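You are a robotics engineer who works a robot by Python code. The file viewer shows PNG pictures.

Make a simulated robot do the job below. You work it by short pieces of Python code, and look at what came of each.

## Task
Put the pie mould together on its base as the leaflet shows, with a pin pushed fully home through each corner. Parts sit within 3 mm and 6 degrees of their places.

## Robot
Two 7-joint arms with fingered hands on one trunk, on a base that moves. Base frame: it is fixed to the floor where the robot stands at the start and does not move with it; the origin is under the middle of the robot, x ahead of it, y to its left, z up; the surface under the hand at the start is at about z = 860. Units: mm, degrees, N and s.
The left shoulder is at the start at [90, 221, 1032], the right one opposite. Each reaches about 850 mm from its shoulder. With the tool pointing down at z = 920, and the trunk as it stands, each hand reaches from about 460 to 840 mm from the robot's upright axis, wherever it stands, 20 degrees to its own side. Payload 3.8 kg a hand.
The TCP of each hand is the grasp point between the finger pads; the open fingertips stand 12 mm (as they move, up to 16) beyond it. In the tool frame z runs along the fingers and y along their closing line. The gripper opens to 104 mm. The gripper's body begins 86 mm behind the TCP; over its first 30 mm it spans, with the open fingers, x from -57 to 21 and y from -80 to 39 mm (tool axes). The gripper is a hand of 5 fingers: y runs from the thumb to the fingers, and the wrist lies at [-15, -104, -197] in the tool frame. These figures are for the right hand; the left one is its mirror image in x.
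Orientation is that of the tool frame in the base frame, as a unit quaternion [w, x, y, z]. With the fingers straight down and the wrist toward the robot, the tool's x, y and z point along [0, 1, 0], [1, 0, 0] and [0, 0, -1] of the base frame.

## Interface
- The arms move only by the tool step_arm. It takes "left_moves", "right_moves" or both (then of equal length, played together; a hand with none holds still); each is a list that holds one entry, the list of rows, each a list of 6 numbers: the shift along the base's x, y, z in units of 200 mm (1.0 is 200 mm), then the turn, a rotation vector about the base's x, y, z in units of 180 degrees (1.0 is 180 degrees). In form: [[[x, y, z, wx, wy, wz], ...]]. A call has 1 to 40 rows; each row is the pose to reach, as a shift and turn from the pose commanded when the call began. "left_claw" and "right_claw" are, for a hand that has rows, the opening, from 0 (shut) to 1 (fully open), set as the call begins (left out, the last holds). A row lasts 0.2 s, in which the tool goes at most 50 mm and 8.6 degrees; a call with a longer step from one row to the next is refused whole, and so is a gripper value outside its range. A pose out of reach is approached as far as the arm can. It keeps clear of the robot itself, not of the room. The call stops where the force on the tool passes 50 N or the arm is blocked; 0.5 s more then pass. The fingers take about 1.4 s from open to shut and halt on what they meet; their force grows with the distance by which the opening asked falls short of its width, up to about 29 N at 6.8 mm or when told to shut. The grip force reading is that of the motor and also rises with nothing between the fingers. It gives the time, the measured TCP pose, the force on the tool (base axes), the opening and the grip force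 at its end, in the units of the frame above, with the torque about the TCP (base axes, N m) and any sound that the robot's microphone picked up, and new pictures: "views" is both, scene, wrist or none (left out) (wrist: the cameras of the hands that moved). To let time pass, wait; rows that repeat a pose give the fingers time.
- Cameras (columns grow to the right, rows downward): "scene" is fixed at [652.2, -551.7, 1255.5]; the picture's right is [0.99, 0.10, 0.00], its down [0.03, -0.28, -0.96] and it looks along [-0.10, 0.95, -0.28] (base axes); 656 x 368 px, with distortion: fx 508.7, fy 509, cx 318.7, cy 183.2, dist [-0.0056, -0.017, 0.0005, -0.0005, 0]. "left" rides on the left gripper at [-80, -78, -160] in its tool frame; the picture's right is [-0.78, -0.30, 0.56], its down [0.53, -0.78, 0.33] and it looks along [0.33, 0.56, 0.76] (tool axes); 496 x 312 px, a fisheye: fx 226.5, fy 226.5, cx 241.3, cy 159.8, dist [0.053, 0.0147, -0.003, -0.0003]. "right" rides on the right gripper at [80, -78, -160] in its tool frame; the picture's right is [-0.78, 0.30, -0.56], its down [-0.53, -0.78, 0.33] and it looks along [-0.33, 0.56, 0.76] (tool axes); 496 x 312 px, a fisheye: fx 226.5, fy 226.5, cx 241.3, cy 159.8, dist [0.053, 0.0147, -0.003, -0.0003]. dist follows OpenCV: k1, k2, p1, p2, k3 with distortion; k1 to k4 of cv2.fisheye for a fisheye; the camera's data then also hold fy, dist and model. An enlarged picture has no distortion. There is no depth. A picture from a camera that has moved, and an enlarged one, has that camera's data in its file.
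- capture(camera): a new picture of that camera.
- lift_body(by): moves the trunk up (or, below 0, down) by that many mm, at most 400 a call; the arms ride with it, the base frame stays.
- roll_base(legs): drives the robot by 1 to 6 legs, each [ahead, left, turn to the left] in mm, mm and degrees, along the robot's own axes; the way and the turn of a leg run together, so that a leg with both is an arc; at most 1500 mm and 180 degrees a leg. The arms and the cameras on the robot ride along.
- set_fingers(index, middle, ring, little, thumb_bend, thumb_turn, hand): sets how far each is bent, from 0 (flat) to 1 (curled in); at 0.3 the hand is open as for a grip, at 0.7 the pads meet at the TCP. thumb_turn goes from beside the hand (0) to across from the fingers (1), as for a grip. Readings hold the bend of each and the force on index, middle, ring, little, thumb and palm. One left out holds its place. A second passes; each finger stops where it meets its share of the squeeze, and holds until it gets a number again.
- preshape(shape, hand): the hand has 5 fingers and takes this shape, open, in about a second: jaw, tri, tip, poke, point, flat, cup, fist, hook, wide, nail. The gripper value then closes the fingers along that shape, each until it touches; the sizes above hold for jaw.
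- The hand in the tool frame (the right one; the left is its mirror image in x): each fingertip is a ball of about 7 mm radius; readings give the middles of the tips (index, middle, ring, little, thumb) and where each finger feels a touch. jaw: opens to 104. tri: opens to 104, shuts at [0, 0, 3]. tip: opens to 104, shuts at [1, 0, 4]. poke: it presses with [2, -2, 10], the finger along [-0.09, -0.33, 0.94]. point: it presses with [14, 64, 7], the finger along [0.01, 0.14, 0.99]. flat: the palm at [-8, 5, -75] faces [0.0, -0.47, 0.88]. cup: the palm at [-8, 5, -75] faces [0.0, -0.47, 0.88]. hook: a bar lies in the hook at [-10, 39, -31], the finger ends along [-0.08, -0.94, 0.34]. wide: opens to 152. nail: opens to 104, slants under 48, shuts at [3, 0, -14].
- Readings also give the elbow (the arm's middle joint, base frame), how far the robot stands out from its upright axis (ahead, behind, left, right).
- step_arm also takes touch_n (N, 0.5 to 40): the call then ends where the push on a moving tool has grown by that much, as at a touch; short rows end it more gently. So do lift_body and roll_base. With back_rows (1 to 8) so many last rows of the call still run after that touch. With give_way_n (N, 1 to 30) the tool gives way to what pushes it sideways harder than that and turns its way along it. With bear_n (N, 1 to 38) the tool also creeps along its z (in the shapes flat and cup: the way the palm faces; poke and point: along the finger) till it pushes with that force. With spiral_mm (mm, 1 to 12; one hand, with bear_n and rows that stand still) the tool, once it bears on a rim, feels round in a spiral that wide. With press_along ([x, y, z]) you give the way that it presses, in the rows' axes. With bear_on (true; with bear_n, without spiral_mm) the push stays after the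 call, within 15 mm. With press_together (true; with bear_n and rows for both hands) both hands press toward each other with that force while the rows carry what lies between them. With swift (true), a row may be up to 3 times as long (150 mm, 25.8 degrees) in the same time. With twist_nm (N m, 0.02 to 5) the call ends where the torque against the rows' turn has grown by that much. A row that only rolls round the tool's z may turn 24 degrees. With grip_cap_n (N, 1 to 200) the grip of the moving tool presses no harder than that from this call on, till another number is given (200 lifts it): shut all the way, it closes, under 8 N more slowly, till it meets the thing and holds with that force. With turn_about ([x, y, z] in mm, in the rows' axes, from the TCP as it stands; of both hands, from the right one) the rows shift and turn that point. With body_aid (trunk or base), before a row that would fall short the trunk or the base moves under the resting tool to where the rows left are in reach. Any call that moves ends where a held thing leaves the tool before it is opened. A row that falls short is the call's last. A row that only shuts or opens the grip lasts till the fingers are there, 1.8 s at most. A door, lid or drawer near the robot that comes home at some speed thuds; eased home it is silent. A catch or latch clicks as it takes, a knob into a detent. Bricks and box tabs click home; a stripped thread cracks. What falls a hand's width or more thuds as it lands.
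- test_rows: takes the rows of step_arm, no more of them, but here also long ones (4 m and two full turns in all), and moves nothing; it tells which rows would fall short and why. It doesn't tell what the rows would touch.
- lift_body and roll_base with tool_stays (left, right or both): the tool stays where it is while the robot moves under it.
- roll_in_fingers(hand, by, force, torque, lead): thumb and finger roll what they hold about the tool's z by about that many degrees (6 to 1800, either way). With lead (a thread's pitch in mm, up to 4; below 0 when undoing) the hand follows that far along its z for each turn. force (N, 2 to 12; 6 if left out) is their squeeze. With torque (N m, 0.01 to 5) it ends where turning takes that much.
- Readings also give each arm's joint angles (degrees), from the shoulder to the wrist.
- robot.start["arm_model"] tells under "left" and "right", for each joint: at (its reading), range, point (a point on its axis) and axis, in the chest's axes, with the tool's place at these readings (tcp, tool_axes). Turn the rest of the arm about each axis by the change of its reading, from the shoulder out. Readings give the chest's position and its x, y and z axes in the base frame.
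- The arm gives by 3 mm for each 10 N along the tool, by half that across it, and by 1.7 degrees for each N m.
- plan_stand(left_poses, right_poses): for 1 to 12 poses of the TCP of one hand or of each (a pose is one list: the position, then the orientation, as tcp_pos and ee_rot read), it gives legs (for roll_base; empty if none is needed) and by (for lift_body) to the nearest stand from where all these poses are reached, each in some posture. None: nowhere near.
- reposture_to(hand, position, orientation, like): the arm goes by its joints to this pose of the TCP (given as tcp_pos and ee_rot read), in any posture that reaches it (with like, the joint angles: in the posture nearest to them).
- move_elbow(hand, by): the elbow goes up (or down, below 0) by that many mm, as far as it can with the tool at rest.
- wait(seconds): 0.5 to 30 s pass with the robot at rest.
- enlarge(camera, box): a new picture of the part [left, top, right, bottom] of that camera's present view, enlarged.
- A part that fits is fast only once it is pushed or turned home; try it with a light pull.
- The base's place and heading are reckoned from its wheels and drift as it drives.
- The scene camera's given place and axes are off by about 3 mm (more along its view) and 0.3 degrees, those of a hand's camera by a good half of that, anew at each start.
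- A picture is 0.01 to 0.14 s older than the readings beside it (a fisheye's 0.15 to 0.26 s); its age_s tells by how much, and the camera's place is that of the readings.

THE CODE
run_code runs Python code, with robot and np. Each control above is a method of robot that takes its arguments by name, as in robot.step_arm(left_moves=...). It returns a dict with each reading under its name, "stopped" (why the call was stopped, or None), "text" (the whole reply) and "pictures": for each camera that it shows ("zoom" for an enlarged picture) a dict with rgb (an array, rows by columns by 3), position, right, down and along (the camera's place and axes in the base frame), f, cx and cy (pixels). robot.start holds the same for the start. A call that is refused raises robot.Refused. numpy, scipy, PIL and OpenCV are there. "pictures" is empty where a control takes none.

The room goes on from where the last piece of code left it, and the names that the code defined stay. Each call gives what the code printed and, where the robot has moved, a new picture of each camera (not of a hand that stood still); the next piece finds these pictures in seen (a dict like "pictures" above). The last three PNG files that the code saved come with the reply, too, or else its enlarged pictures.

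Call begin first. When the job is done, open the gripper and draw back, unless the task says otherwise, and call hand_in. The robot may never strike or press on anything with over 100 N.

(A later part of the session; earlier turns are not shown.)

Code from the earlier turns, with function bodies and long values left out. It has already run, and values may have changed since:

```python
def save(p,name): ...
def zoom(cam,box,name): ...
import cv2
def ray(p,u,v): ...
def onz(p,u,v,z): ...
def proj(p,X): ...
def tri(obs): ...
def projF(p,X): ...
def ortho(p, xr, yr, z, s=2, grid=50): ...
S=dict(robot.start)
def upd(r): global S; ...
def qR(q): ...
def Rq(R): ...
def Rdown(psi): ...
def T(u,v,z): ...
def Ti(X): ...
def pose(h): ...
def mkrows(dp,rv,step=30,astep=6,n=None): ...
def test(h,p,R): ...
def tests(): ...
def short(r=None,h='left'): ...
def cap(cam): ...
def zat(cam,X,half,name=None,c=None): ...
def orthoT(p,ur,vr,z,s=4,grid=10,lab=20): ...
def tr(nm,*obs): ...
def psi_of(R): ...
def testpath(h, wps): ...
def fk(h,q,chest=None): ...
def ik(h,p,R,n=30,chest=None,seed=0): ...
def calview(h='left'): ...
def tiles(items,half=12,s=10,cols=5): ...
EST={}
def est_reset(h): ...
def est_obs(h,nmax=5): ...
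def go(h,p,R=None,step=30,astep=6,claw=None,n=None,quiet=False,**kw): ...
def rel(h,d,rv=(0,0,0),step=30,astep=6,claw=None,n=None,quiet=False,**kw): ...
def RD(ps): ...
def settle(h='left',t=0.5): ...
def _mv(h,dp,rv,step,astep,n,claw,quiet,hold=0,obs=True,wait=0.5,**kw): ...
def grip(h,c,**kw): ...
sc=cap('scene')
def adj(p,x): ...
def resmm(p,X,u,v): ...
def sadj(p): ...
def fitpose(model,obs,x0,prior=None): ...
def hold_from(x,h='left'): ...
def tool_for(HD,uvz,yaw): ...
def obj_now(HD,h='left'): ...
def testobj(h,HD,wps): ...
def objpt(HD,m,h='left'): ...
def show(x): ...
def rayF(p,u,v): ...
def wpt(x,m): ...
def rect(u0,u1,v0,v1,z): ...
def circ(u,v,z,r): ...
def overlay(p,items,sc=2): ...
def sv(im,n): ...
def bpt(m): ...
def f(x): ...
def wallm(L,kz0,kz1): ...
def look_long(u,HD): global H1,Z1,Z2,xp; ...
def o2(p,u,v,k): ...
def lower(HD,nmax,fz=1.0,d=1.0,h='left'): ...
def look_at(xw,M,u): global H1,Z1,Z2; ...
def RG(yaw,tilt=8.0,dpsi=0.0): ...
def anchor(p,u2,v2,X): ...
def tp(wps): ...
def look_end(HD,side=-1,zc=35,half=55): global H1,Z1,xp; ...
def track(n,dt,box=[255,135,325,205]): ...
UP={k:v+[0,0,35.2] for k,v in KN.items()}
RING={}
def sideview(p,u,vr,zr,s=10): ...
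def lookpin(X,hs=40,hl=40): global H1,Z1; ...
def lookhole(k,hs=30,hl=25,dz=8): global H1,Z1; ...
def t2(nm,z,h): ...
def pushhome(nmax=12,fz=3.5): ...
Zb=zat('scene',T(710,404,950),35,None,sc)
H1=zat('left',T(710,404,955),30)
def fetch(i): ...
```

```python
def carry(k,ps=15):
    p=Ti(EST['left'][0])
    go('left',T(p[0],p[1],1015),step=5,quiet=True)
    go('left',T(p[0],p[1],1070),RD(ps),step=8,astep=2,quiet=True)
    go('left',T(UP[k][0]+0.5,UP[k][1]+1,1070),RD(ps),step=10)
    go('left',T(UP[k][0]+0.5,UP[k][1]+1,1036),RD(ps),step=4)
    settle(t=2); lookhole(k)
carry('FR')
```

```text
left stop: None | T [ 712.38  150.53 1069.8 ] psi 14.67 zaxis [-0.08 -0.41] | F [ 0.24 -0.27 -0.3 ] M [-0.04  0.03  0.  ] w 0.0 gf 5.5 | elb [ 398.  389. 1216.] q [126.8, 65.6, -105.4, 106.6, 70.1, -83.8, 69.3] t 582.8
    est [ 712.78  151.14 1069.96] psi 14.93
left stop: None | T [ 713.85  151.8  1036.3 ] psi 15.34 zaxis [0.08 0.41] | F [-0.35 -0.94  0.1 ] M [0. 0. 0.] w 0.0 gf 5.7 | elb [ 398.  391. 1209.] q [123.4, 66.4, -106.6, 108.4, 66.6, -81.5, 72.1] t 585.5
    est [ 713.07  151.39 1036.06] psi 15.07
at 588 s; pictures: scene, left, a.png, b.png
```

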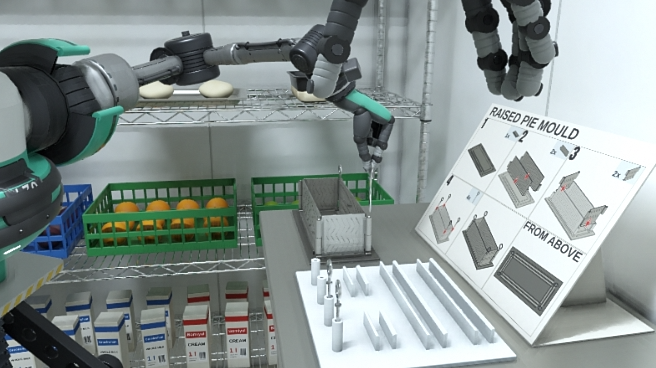

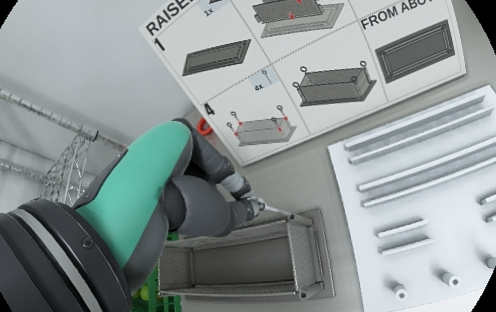

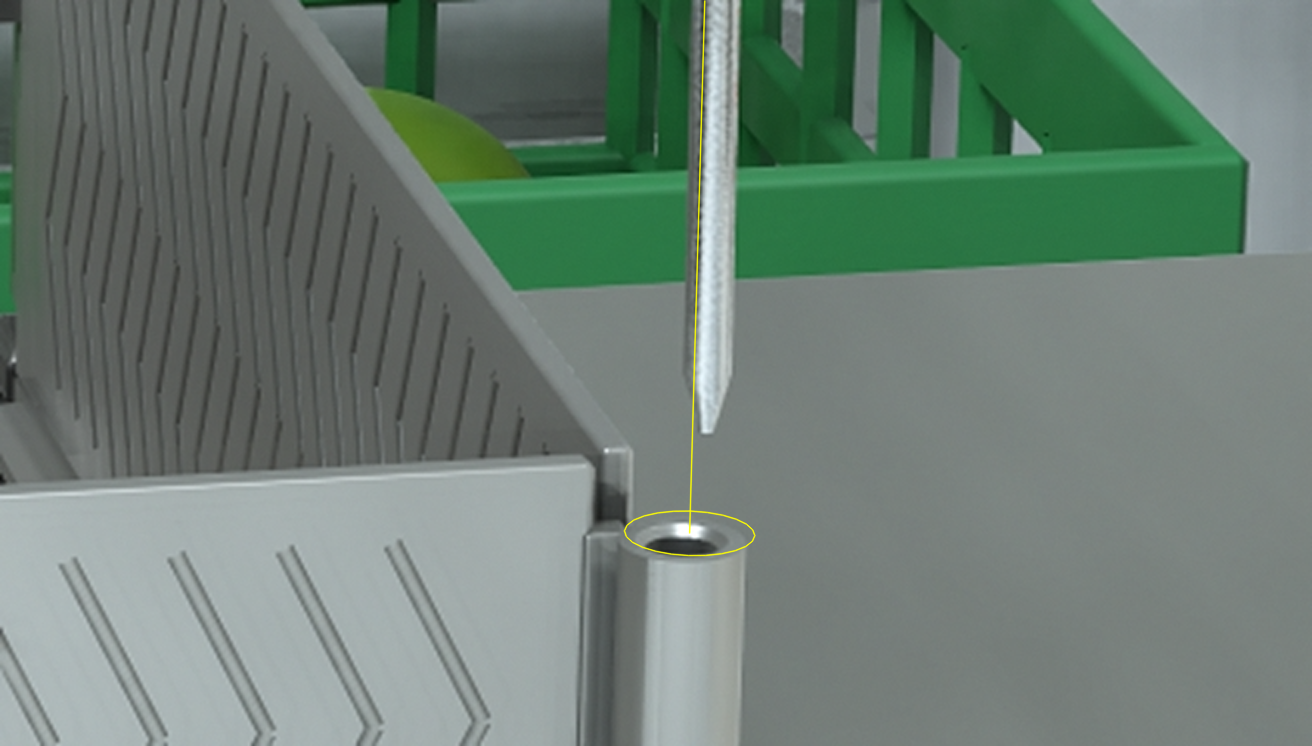

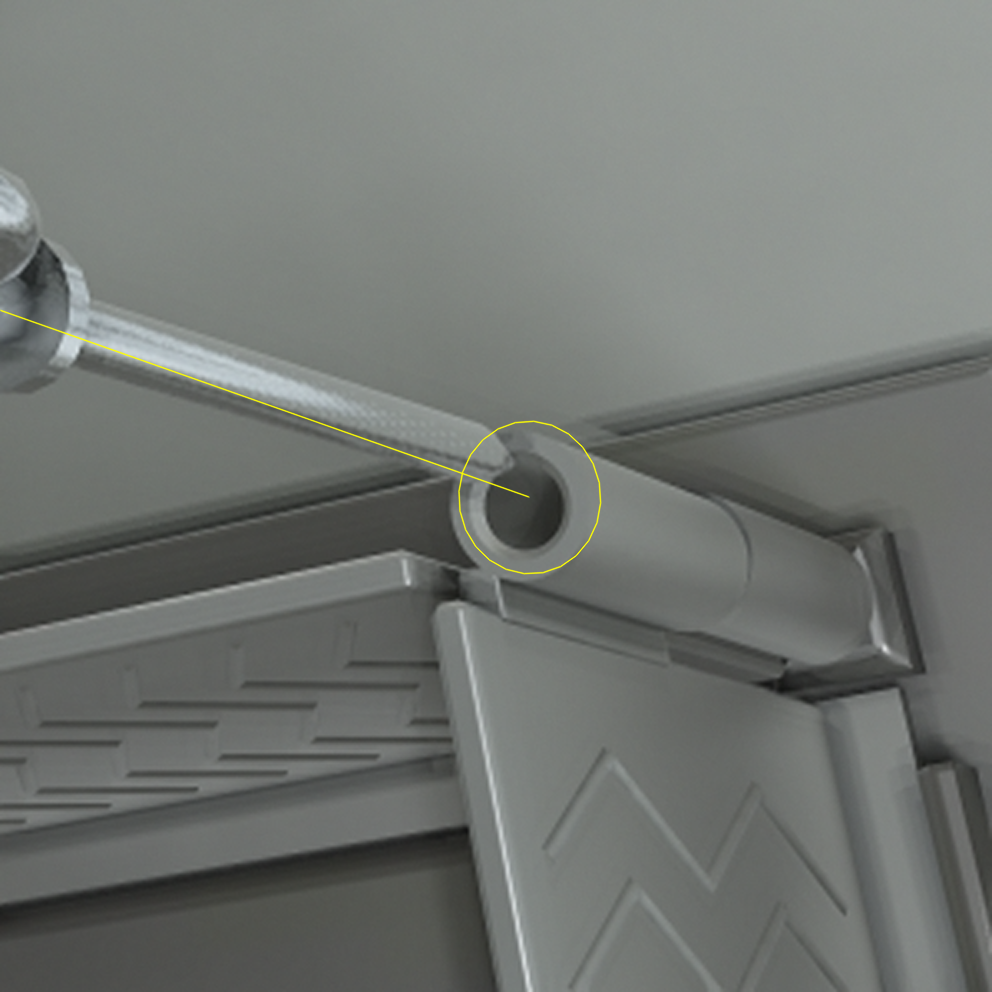

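```python
tp_=t2('tip',(707,432),(512,462)); ho=t2('hole',(683,537),(519,498)); d=ho-tp_
print(tp_,ho,d)
rel('left',(d[0],d[1],d[2]+3),step=2); settle(t=1); lookhole('FR')
```

```text
tip [712.88 147.43 948.68] [0.01, 0.01]
hole [712.35 151.32 938.26] [0.21, 0.21]
[712.88 147.43 948.68] [712.35 151.32 938.26] [ -0.53   3.89 -10.43]
left stop: None | T [ 712.24  154.39 1028.6 ] psi 15.24 zaxis [0.08 0.24] | F [ 0.99 -0.57 -0.2 ] M [0. 0. 0.] w 0.0 gf 5.5 | elb [ 396.  392. 1204.] q [122.7, 67.2, -106.8, 109.1, 65.8, -80.8, 72.3] t 589.5
    est [ 712.48  155.1  1028.63] psi 15.10
at 591 s; pictures: scene, left, a.png, b.png
```

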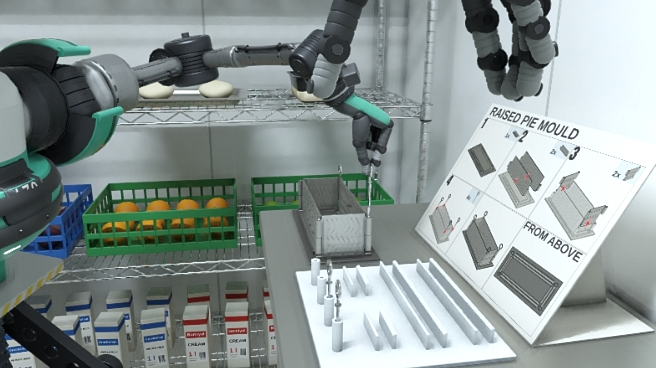

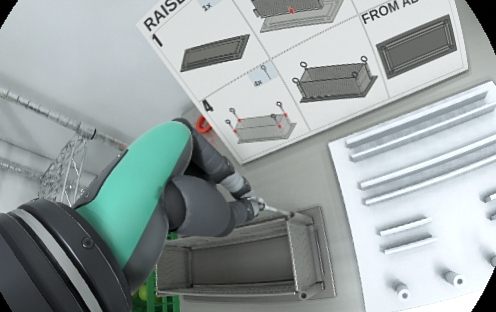

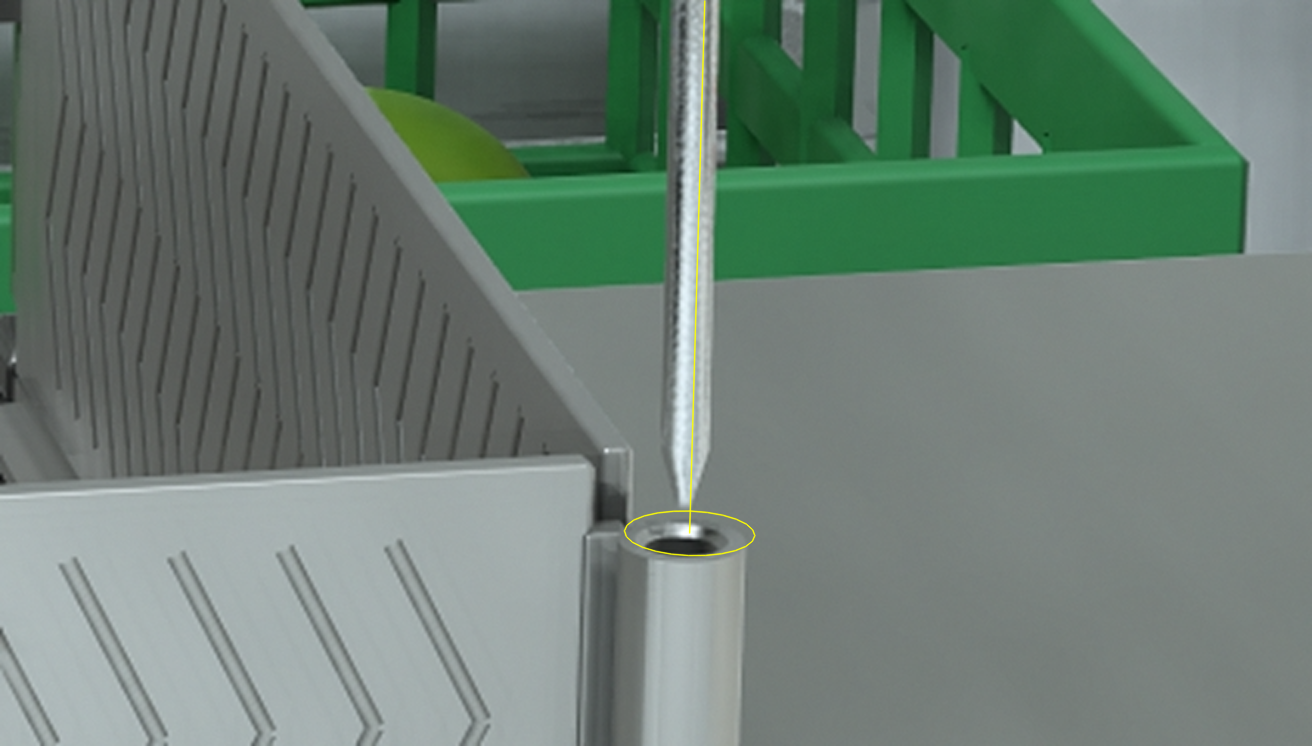

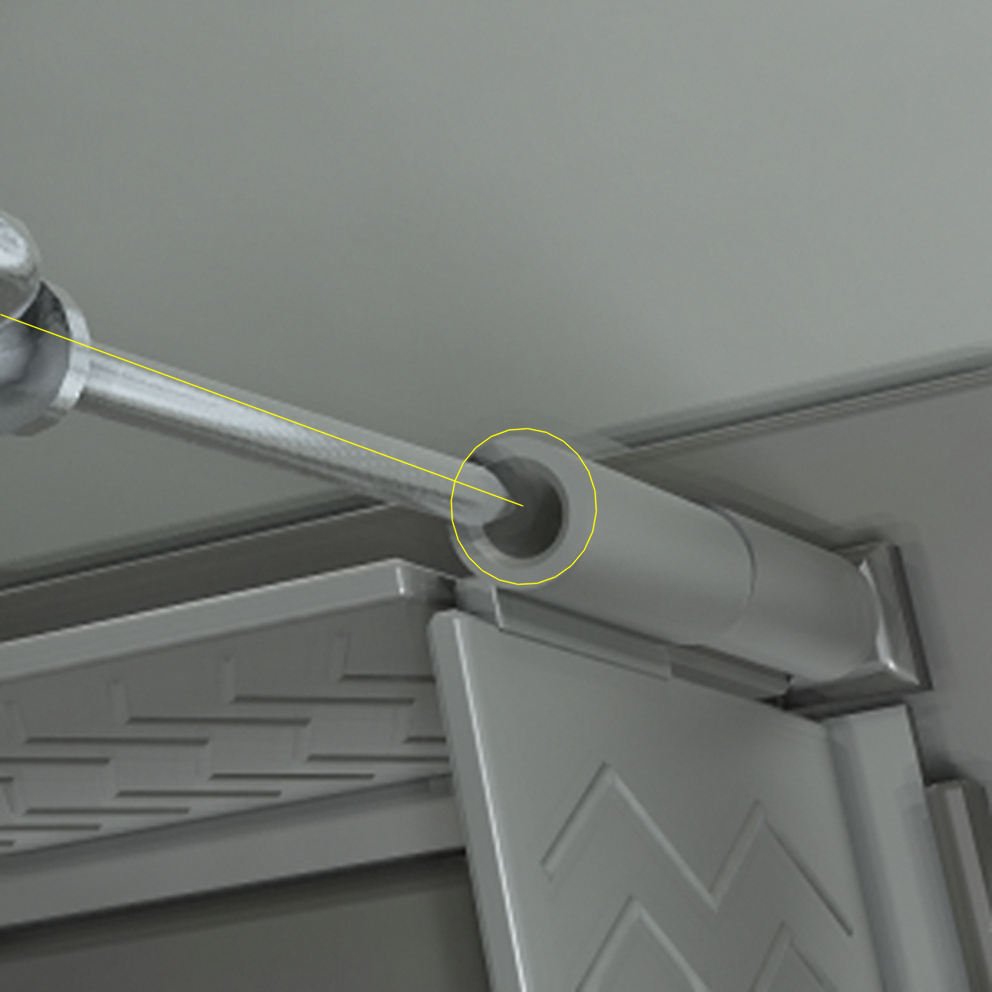

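```python
tp_=t2('tip',(685,505),(515,503)); ho=t2('hole',(683,537),(523,507)); print(ho-tp_)
r=rel('left',(0,0,-25),step=2.5,touch_n=2)
if not S['stopped'] if isinstance(S,dict) and 'stopped' in S else True:
    pass
lookhole('FR')
```

```text
tip [711.97 149.84 941.58] [0.13, 0.13]
hole [712.14 150.45 938.59] [0.22, 0.22]
[ 0.17  0.61 -3.  ]
left stop: None | T [ 712.76  155.18 1004.8 ] psi 15.24 zaxis [0.08 0.24] | F [ 0.56 -0.25 -0.8 ] M [-0.01  0.01 -0.01] w 0.0 gf 5.9 | elb [ 395.  395. 1196.] q [120.0, 67.8, -107.7, 109.9, 63.3, -78.6, 74.1] t 593.6
    est [ 712.53  155.12 1003.86] psi 15.13
at 594 s; pictures: scene, left, a.png, b.png
```

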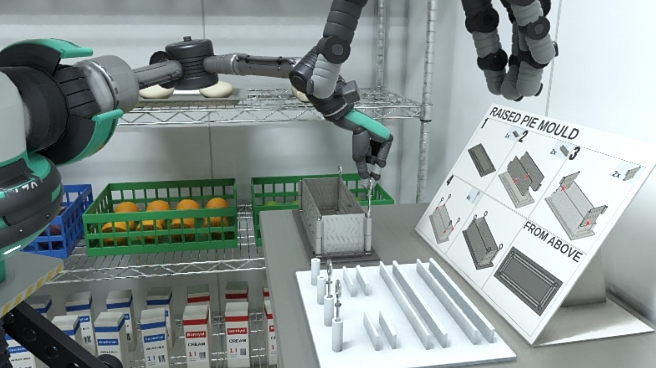

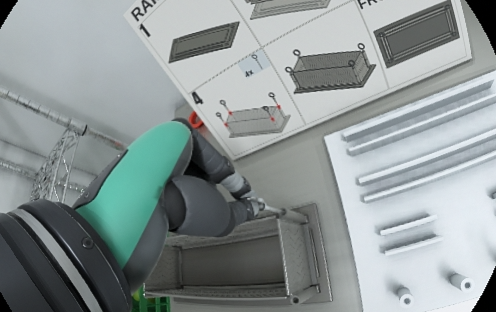

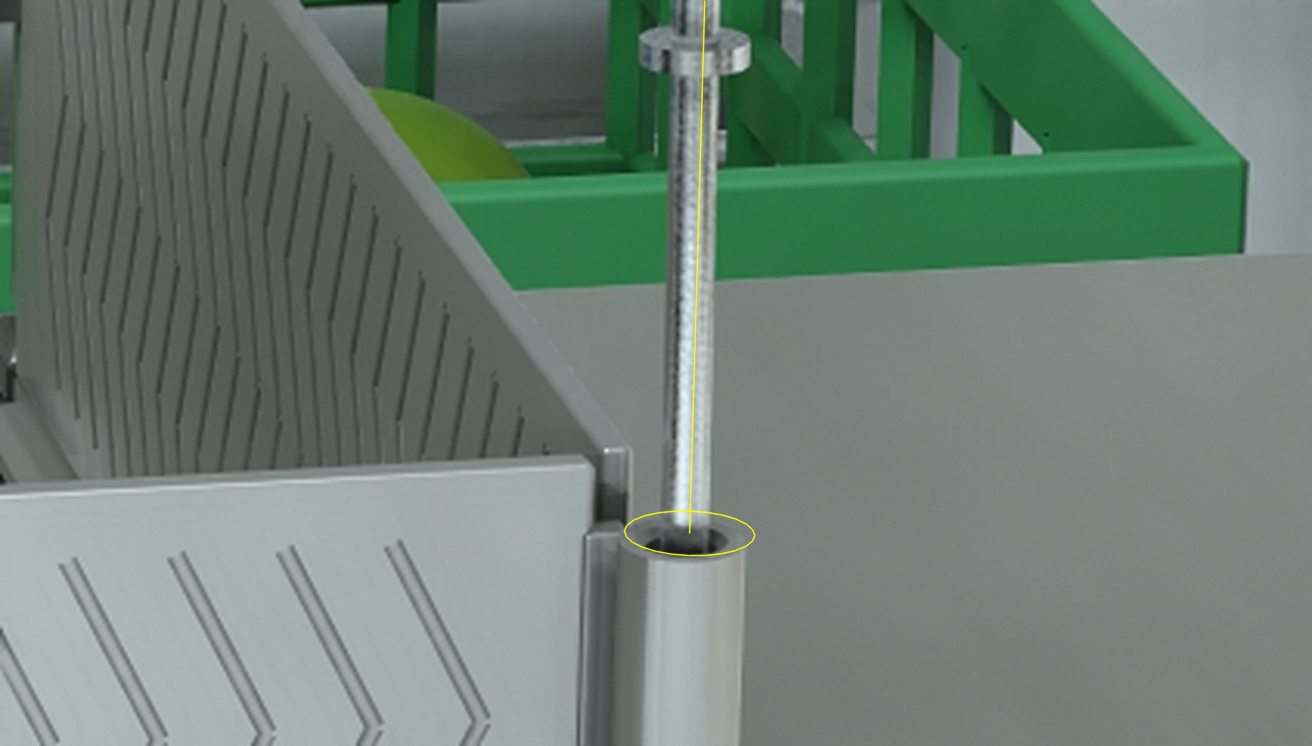

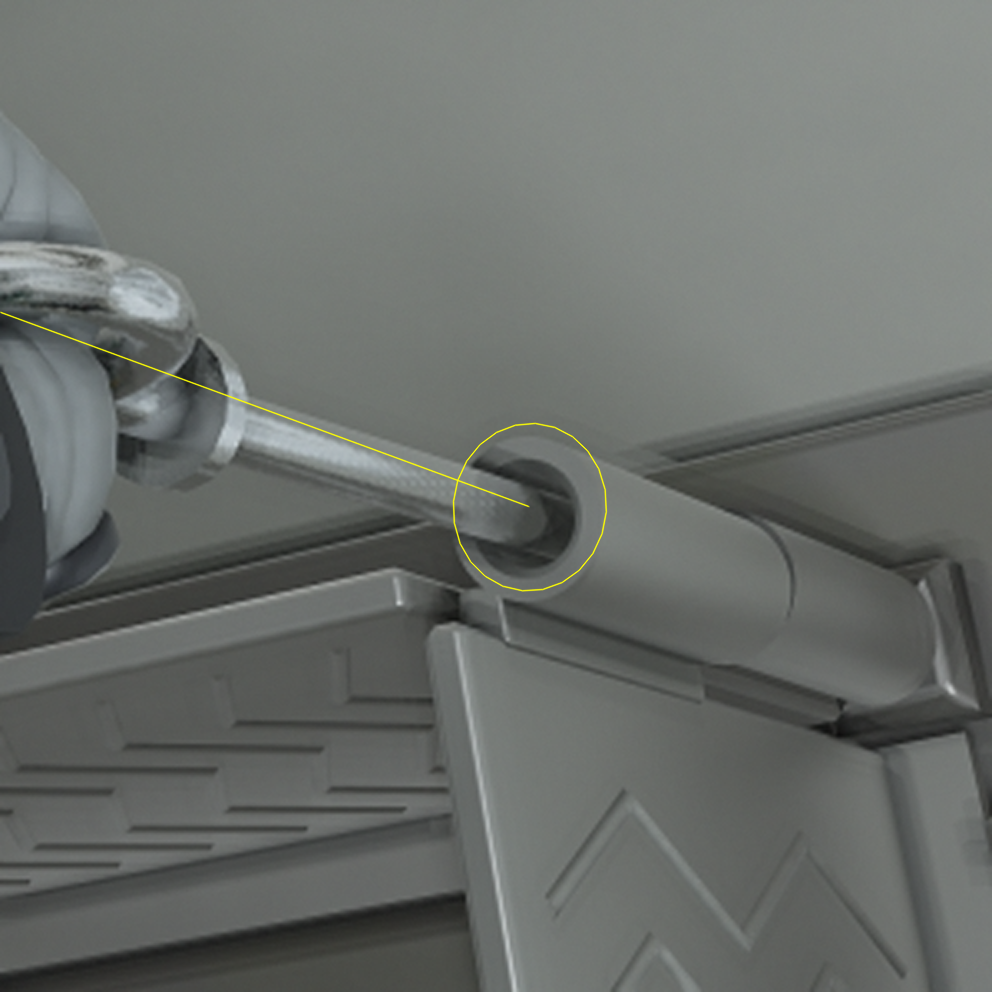

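```python
r=rel('left',(0,0,-25),step=2.5,touch_n=2)
print(r['stopped'] if isinstance(r,dict) else r)
if isinstance(r,dict) and not r['stopped']:
    r=rel('left',(0,0,-12),step=2,touch_n=2)
lookhole('FR')
```

```text
left stop: None | T [711.99 155.8  978.3 ] psi 15.24 zaxis [0.08 0.24] | F [-0.61 -0.36 -0.1 ] M [-0.01 -0.02 -0.03] w 0.0 gf 6.1 | elb [ 398.  395. 1188.] q [117.1, 68.0, -108.5, 110.4, 60.6, -76.3, 76.0] t 596.4
    est [712.43 155.25 978.75] psi 15.15
None
left stop: None | T [712.85 154.33 967.2 ] psi 15.24 zaxis [0.08 0.24] | F [ 0.33 -1.12 -1.1 ] M [-0.03 -0.02  0.  ] w 0.0 gf 5.9 | elb [ 398.  390. 1187.] q [115.1, 67.8, -109.2, 110.3, 59.0, -74.7, 77.3] t 598.5
    est [712.51 155.07 966.84] psi 15.17
at 599 s; pictures: scene, left, a.png, b.png
```

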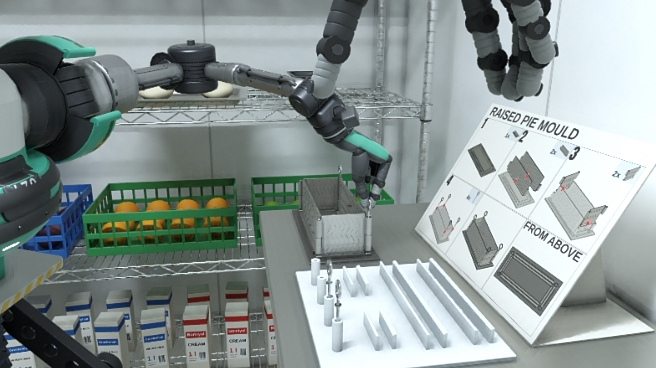

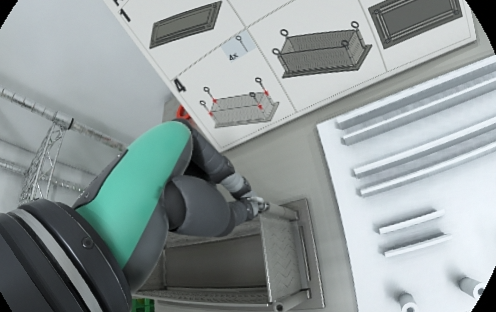

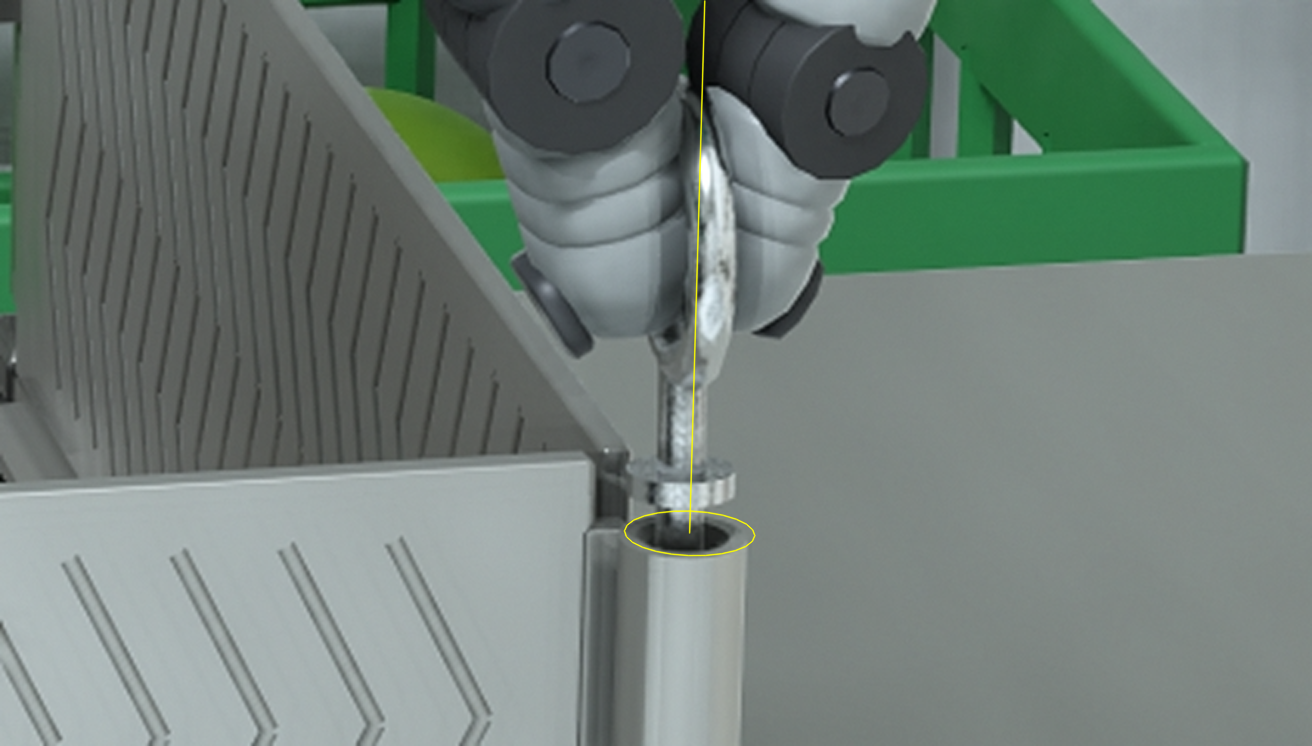

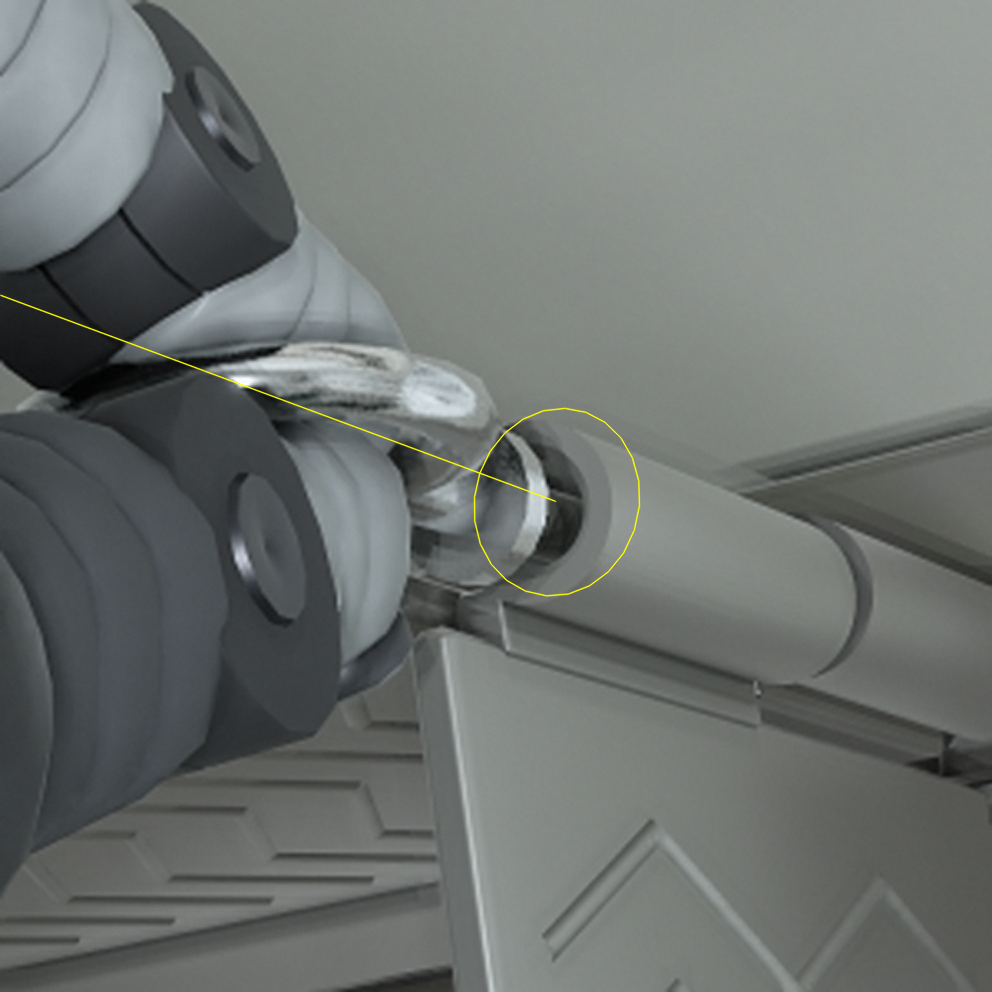

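```python
pushhome(10); lookhole('FR')
```

```text
0 [712.51 155.07 965.84] [-0.59 -1.09  1.  ] [0.1, 0.0, 0.0, 0.1, 0.0, 0.1] None
1 [712.51 155.07 964.84] [-0.53  0.34  0.2 ] [0.1, 0.1, 0.0, 0.1, 0.0, 0.1] None
2 [712.51 155.07 963.84] [-0.59 -1.09  0.2 ] [0.1, 0.0, 0.0, 0.1, 0.0, 0.0] None
3 [712.51 155.07 962.84] [ 0.84 -0.73 -1.1 ] [0.1, 0.0, 0.0, 0.0, 0.1, 0.0] None
4 [712.51 155.07 961.84] [ 0.61 -0.05  2.  ] [0.1, 0.0, 0.1, 0.0, 0.0, 0.0] None
5 [712.51 155.07 960.84] [0.61 0.36 2.4 ] [0.0, 0.1, 0.1, 0.1, 0.0, 0.0] None
6 [712.51 155.07 959.84] [0.61 0.36 2.4 ] [0.2, 0.0, 0.1, 0.1, 0.1, 0.0] None
7 [712.51 155.07 958.84] [-0.29 -0.34  4.6 ] [0.2, 0.0, 0.1, 0.0, 0.1, 0.0] None
at 607 s; pictures: scene, left, a.png, b.png
```

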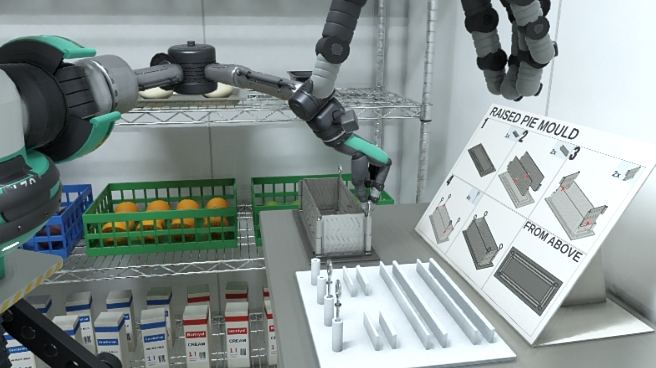

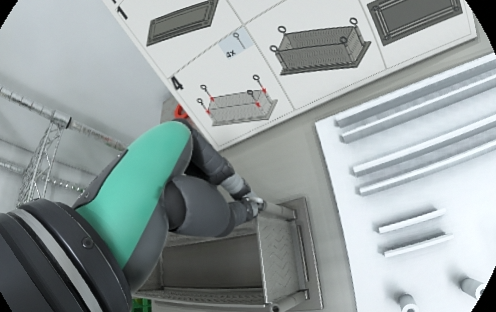

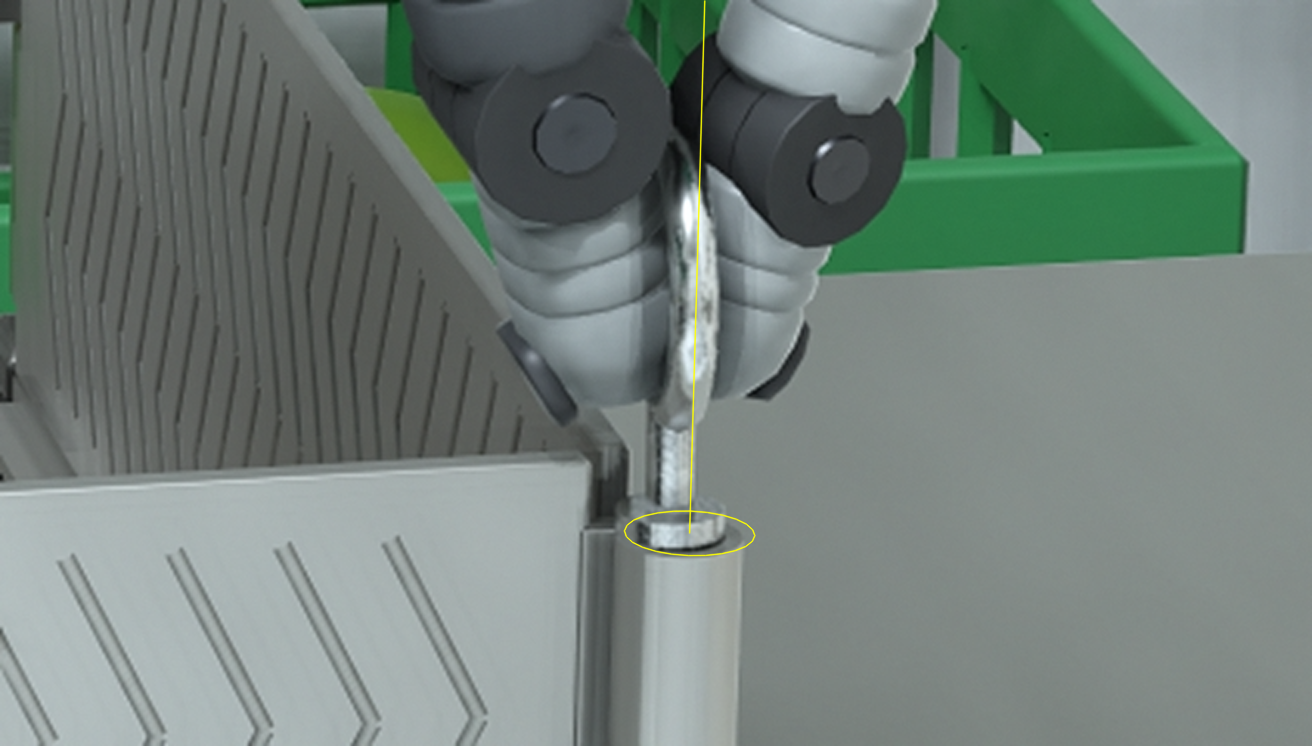

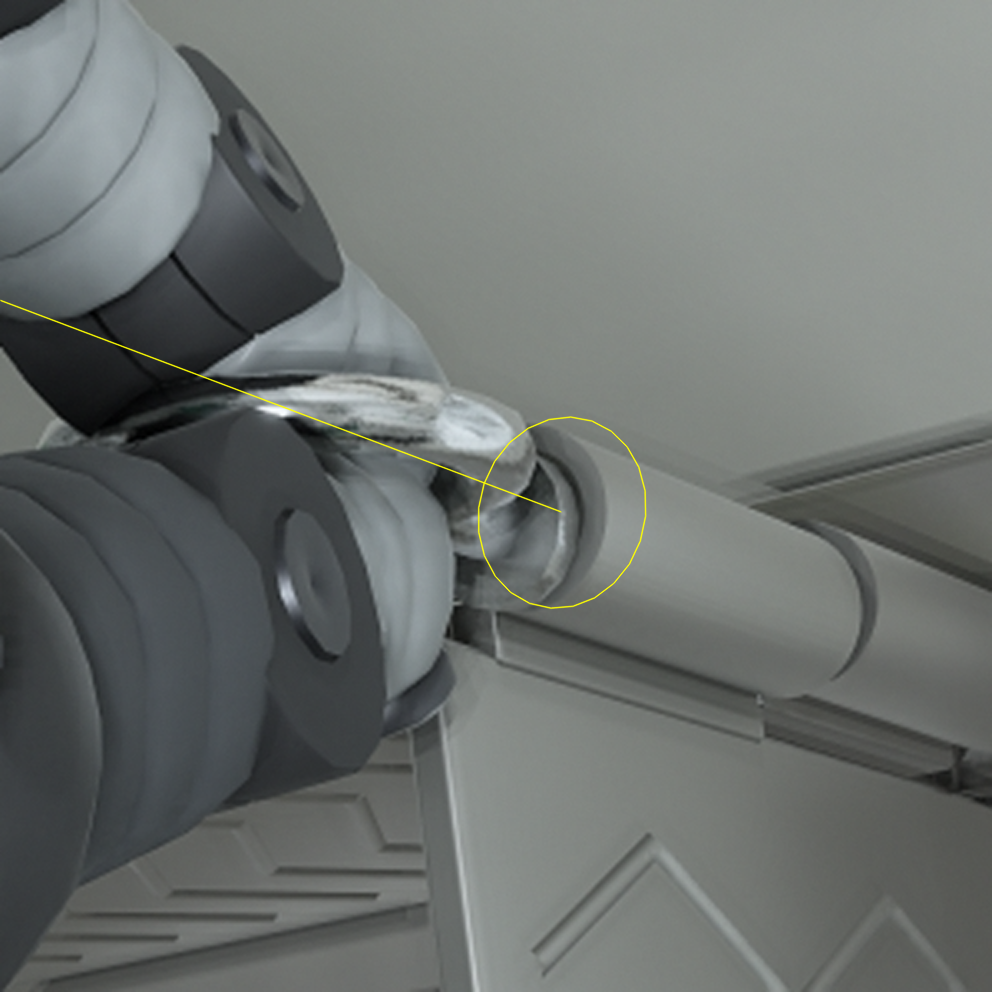

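```python
rel('left',(0.5,0,4.5),n=2)
rel('left',(0,0,0),rv=(0,0,3),n=2)
grip('left',0.08); grip('left',0.25)
rel('left',(0,0,40),step=6)
u,v=UP['FR'][:2] if np.linalg.norm(np.array(UP['FR'][:2])-np.array([712.4,150.3]))<5 else Ti(UP['FR'])[:2]
print(u,v)
go('left',T(u+50,v+55,1045),RD(0),step=15)
settle(t=0.6)
im=orthoT(zat('left',T(u,v,955),30),(u-20,u+20),(v-20,v+20),962,s=12,grid=5,lab=10)
sv(im,'a.png')
z=zat('scene',T(u,v,945),40,c=sc); sv(z['rgb'],'b.png')
```

```text
left stop: None | T [712.23 155.53 962.7 ] psi 15.24 zaxis [0.16 0.16] | F [ 0.32  0.43 -0.6 ] M [ 0.01 -0.03 -0.01] w 0.0 gf 3.3 | elb [ 396.  396. 1188.] q [114.5, 67.9, -109.1, 110.4, 58.5, -74.5, 77.7] t 608.4
    est [712.85 155.16 963.21] psi 15.19
left stop: None | T [713.07 155.2  964.3 ] psi 18.11 zaxis [0.08 0.08] | F [-0.73 -0.43 -0.2 ] M [-0.01 -0.02 -0.01] w 0.0 gf 3.0 | elb [ 401.  390. 1190.] q [114.2, 67.0, -108.9, 109.9, 58.3, -76.3, 80.5] t 609.6
    est [712.9  155.17 963.43] psi 18.17
left stop: None | T [713.   155.33 964.3 ] psi 18.11 zaxis [0.08 0.08] | F [ 0.26 -1.    0.9 ] M [-0.01  0.02  0.02] w 8.0 gf 0.1 | elb [ 401.  390. 1190.] q [114.2, 67.0, -108.9, 109.9, 58.3, -76.3, 80.5] t 611.5
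    est [712.9  155.17 963.43] psi 18.17
    tips [[-0.7, 11.3, 3.7], [8.9, -3.9, -47.0], [24.8, -7.1, -56.1], [37.0, -7.0, -62.3], [-0.2, -12.3, 4.0]] ff [0.0, 0.0, 0.0, 0.0, 0.0, 0.1]
left stop: None | T [712.98 155.23 964.2 ] psi 18.11 zaxis [0.08 0.08] | F [ 0.27 -0.17 -0.3 ] M [-0.   -0.01  0.02] w 24.3 gf 0.1 | elb [ 401.  390. 1190.] q [114.2, 67.0, -108.9, 109.9, 58.3, -76.3, 80.5] t 612.7
    est [712.9  155.17 963.43] psi 18.17
    tips [[0.9, 19.6, 4.7], [8.9, -3.9, -47.0], [24.8, -7.1, -56.1], [37.0, -7.0, -62.3], [-0.1, -21.4, 2.6]] ff [0.1, 0.0, 0.1, 0.1, 0.0, 0.0]
left stop: None | T [ 713.82  154.91 1004.1 ] psi 18.11 zaxis [0.08 0.08] | F [-0.77  0.2   0.4 ] M [-0.01 -0.01 -0.03] w 24.3 gf 0.1 | elb [ 401.  391. 1198.] q [116.9, 66.9, -105.4, 109.3, 61.9, -80.5, 77.0] t 615.0
    est [ 713.08  155.12 1003.56] psi 18.16
712.3773806659179 150.29128350595633
left stop: None | T [ 762.71  204.96 1045.4 ] psi -0.12 zaxis [-0.09 -0.07] | F [ 0.65 -0.27 -0.3 ] M [ 0.02 -0.01  0.  ] w 24.3 gf 0.0 | elb [ 385.  401. 1194.] q [118.8, 70.0, -102.0, 94.8, 74.0, -68.8, 41.9] t 617.4
    est [ 762.44  205.23 1045.08] psi -0.02
at 618 s; pictures: scene, left, a.png, b.png
```

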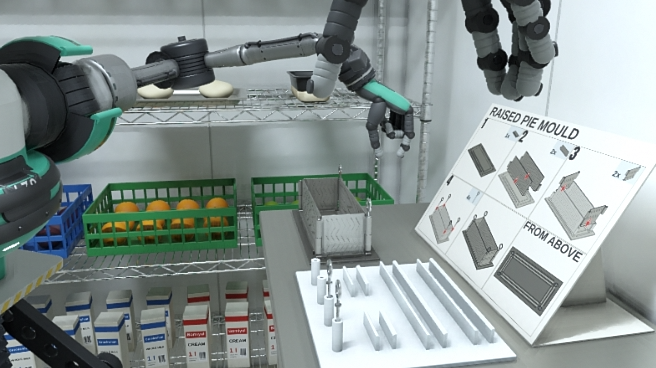

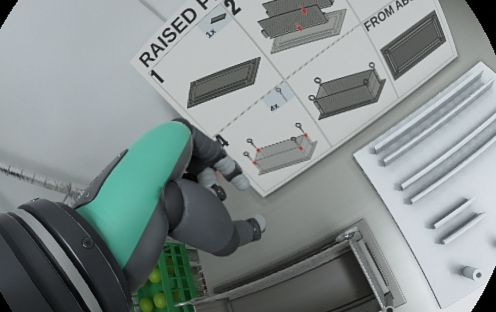

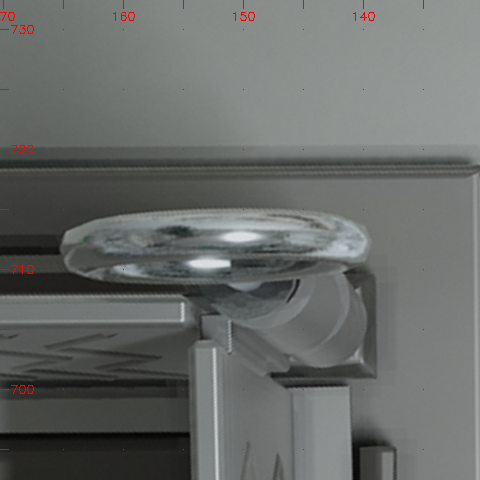

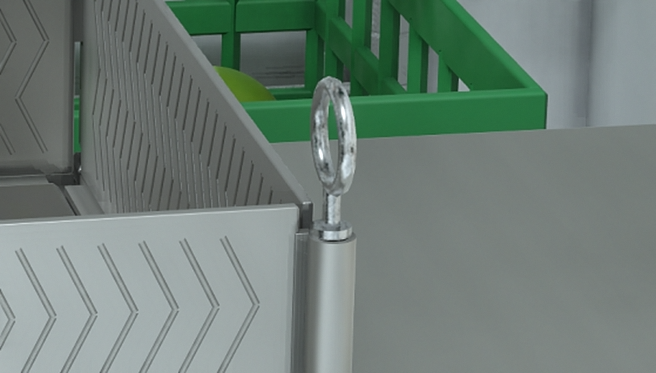

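```python
go('left',T(700,100,1065),RD(0),step=20)
fetch(3)
```

```text
left stop: None | T [ 700.53  100.71 1064.  ] psi -0.12 zaxis [-0.09 -0.07] | F [-0.53 -0.07 -0.2 ] M [-0.02  0.01 -0.01] w 24.3 gf 0.0 | elb [ 405.  380. 1219.] q [126.2, 63.6, -104.9, 109.2, 73.3, -77.2, 61.2] t 620.3
    est [ 700.11  100.14 1064.8 ] psi -0.02
left stop: None | T [600.99 -72.49 955.4 ] psi 2.91 zaxis [ 0.23 -0.11] | F [-0.2  -0.36 -0.5 ] M [ 0.01 -0.   -0.06] w 24.3 gf 0.1 | elb [ 481.  257. 1229.] q [114.2, 35.7, -108.6, 116.7, 61.3, -82.3, 102.3] t 628.7
    est [601.25 -73.25 955.88] psi 2.98
left stop: None | T [601.16 -73.04 955.5 ] psi 2.91 zaxis [ 0.07 -0.09] | F [0.44 0.09 0.2 ] M [0. 0. 0.] w 9.3 gf 0.1 | elb [ 478.  260. 1225.] q [114.1, 35.6, -108.6, 116.6, 61.3, -82.2, 102.3] t 630.4
    est [601.25 -73.25 955.88] psi 2.98
    tips [[-1.8, 11.9, 4.5], [8.9, -3.9, -47.0], [24.9, -7.9, -54.9], [36.4, -9.0, -61.8], [0.7, -13.2, 3.0]] ff [0.0, 0.0, 0.0, 0.0, 0.1, 0.0]
left stop: None | T [601.16 -73.04 955.5 ] psi 3.00 zaxis [0.09 0.07] | F [ 0.38 -0.51  0.4 ] M [0.01 0.02 0.  ] w 0.2 gf 5.7 | elb [ 478.  260. 1225.] q [114.1, 35.6, -108.6, 116.6, 61.3, -82.2, 102.3] t 632.0
    est [601.25 -73.25 955.88] psi 2.98
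    tips [[-1.2, 4.3, 4.3], [7.9, -4.1, -55.0], [25.3, -6.5, -62.5], [35.5, -8.2, -68.8], [-0.4, -4.4, 3.0]] ff [0.0, 0.0, 0.0, 0.0, 0.1, 0.1]
left stop: None | T [601.72 -72.88 976.8 ] psi 3.00 zaxis [0.09 0.07] | F [ 0.26 -0.58  0.7 ] M [0.01 0.04 0.02] w 0.2 gf 5.7 | elb [ 474.  259. 1234.] q [115.7, 36.1, -106.4, 116.7, 63.9, -83.9, 100.5] t 634.2
    est [601.34 -73.17 977.66] psi 2.98
at 634 s; pictures: scene, left, a.png, b.png
```

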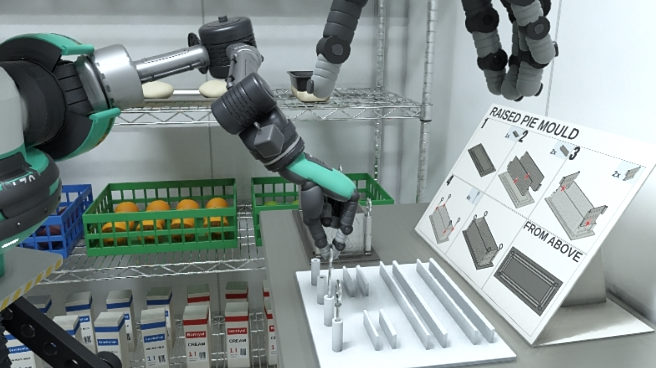

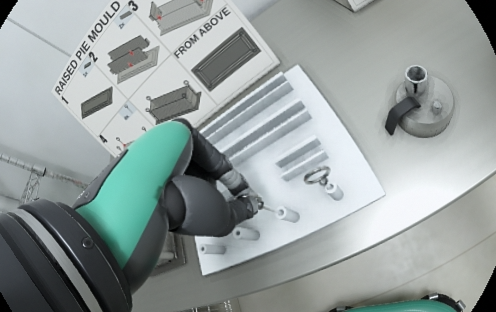

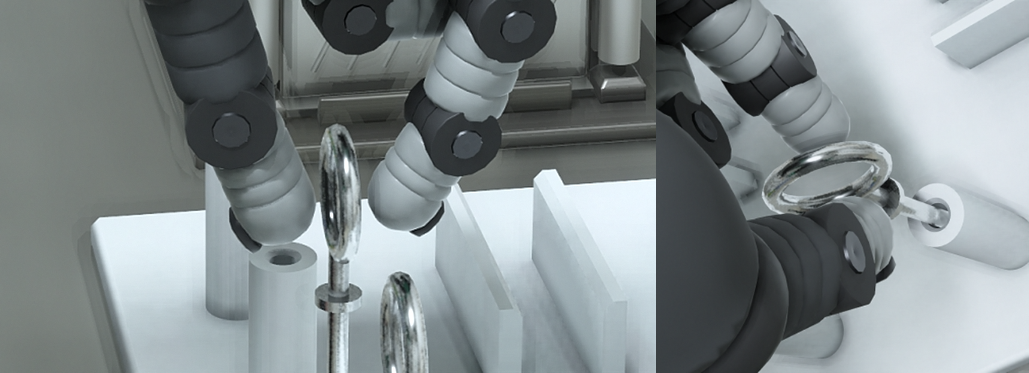

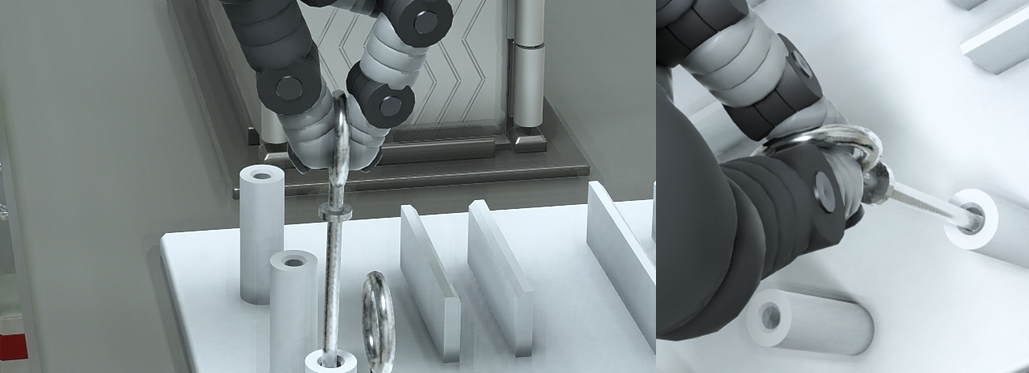

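```python
p=Ti(EST['left'][0]); ps=15;k='NL'
go('left',T(p[0],p[1],1015),step=5,quiet=True)
go('left',T(p[0],p[1],1070),RD(ps),step=8,astep=2,quiet=True)
go('left',T(UP[k][0],300,1070),RD(ps),step=10)
print('elbow T',Ti(S['left_elbow']) if 'left_elbow' in S else [k_ for k_ in S.keys()])
```

```text
left stop: None | T [ 617.41  298.93 1069.8 ] psi 15.09 zaxis [ 0.08 -0.24] | F [-0.39  0.1   0.3 ] M [ 0.03 -0.02  0.02] w 0.2 gf 6.1 | elb [ 262.  462. 1142.] q [128.4, 99.8, -98.1, 124.1, 68.9, -88.5, 50.6] t 647.7
    est [ 617.26  299.79 1069.96] psi 15.02
elbow T [ 261.54  462.14 1142.1 ]
at 648 s; pictures: scene, left
```

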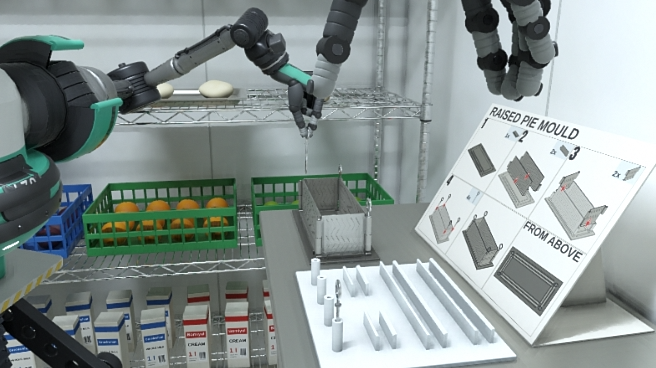

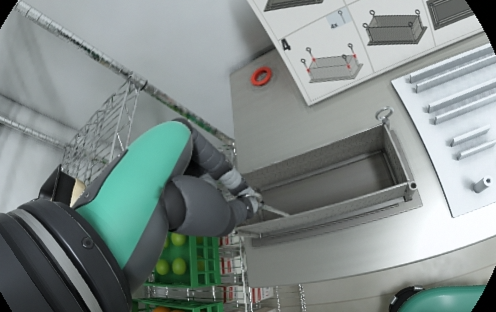

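```python
go('left',T(UP[k][0],355,1070),RD(ps),step=8,touch_n=4)
go('left',T(UP[k][0]+0.3,UP[k][1]+4.5,1070),RD(ps),step=8,touch_n=4)
go('left',T(UP[k][0]+0.3,UP[k][1]+4.5,1036),RD(ps),step=4,touch_n=4)
settle(t=2); lookhole(k)
```

```text
left stop: None | T [ 617.76  354.21 1068.9 ] psi 15.09 zaxis [ 0.08 -0.24] | F [0.73 0.84 0.6 ] M [-0.01  0.    0.  ] w 0.2 gf 5.9 | elb [ 239.  470. 1131.] q [127.3, 105.1, -95.7, 119.3, 69.7, -86.2, 40.6] t 650.8
    est [ 617.33  354.84 1069.78] psi 15.02
left stop: None | T [ 617.08  407.06 1069.2 ] psi 15.09 zaxis [ 0.08 -0.24] | F [-0.17  0.56 -0.3 ] M [ 0.02 -0.01 -0.02] w 0.2 gf 5.8 | elb [ 225.  463. 1122.] q [130.7, 108.6, -97.5, 113.1, 69.9, -84.8, 30.9] t 653.9
    est [ 617.43  407.66 1069.84] psi 15.02
left stop: None | T [ 618.09  409.38 1035.4 ] psi 15.09 zaxis [ 0.08 -0.24] | F [-0.2  -0.36 -0.1 ] M [-0.01  0.01 -0.01] w 0.2 gf 6.3 | elb [ 214.  465. 1111.] q [131.3, 111.4, -103.5, 114.7, 67.0, -80.2, 31.5] t 656.7
    est [ 617.64  408.12 1035.88] psi 15.02
at 659 s; pictures: scene, left, a.png, b.png
```

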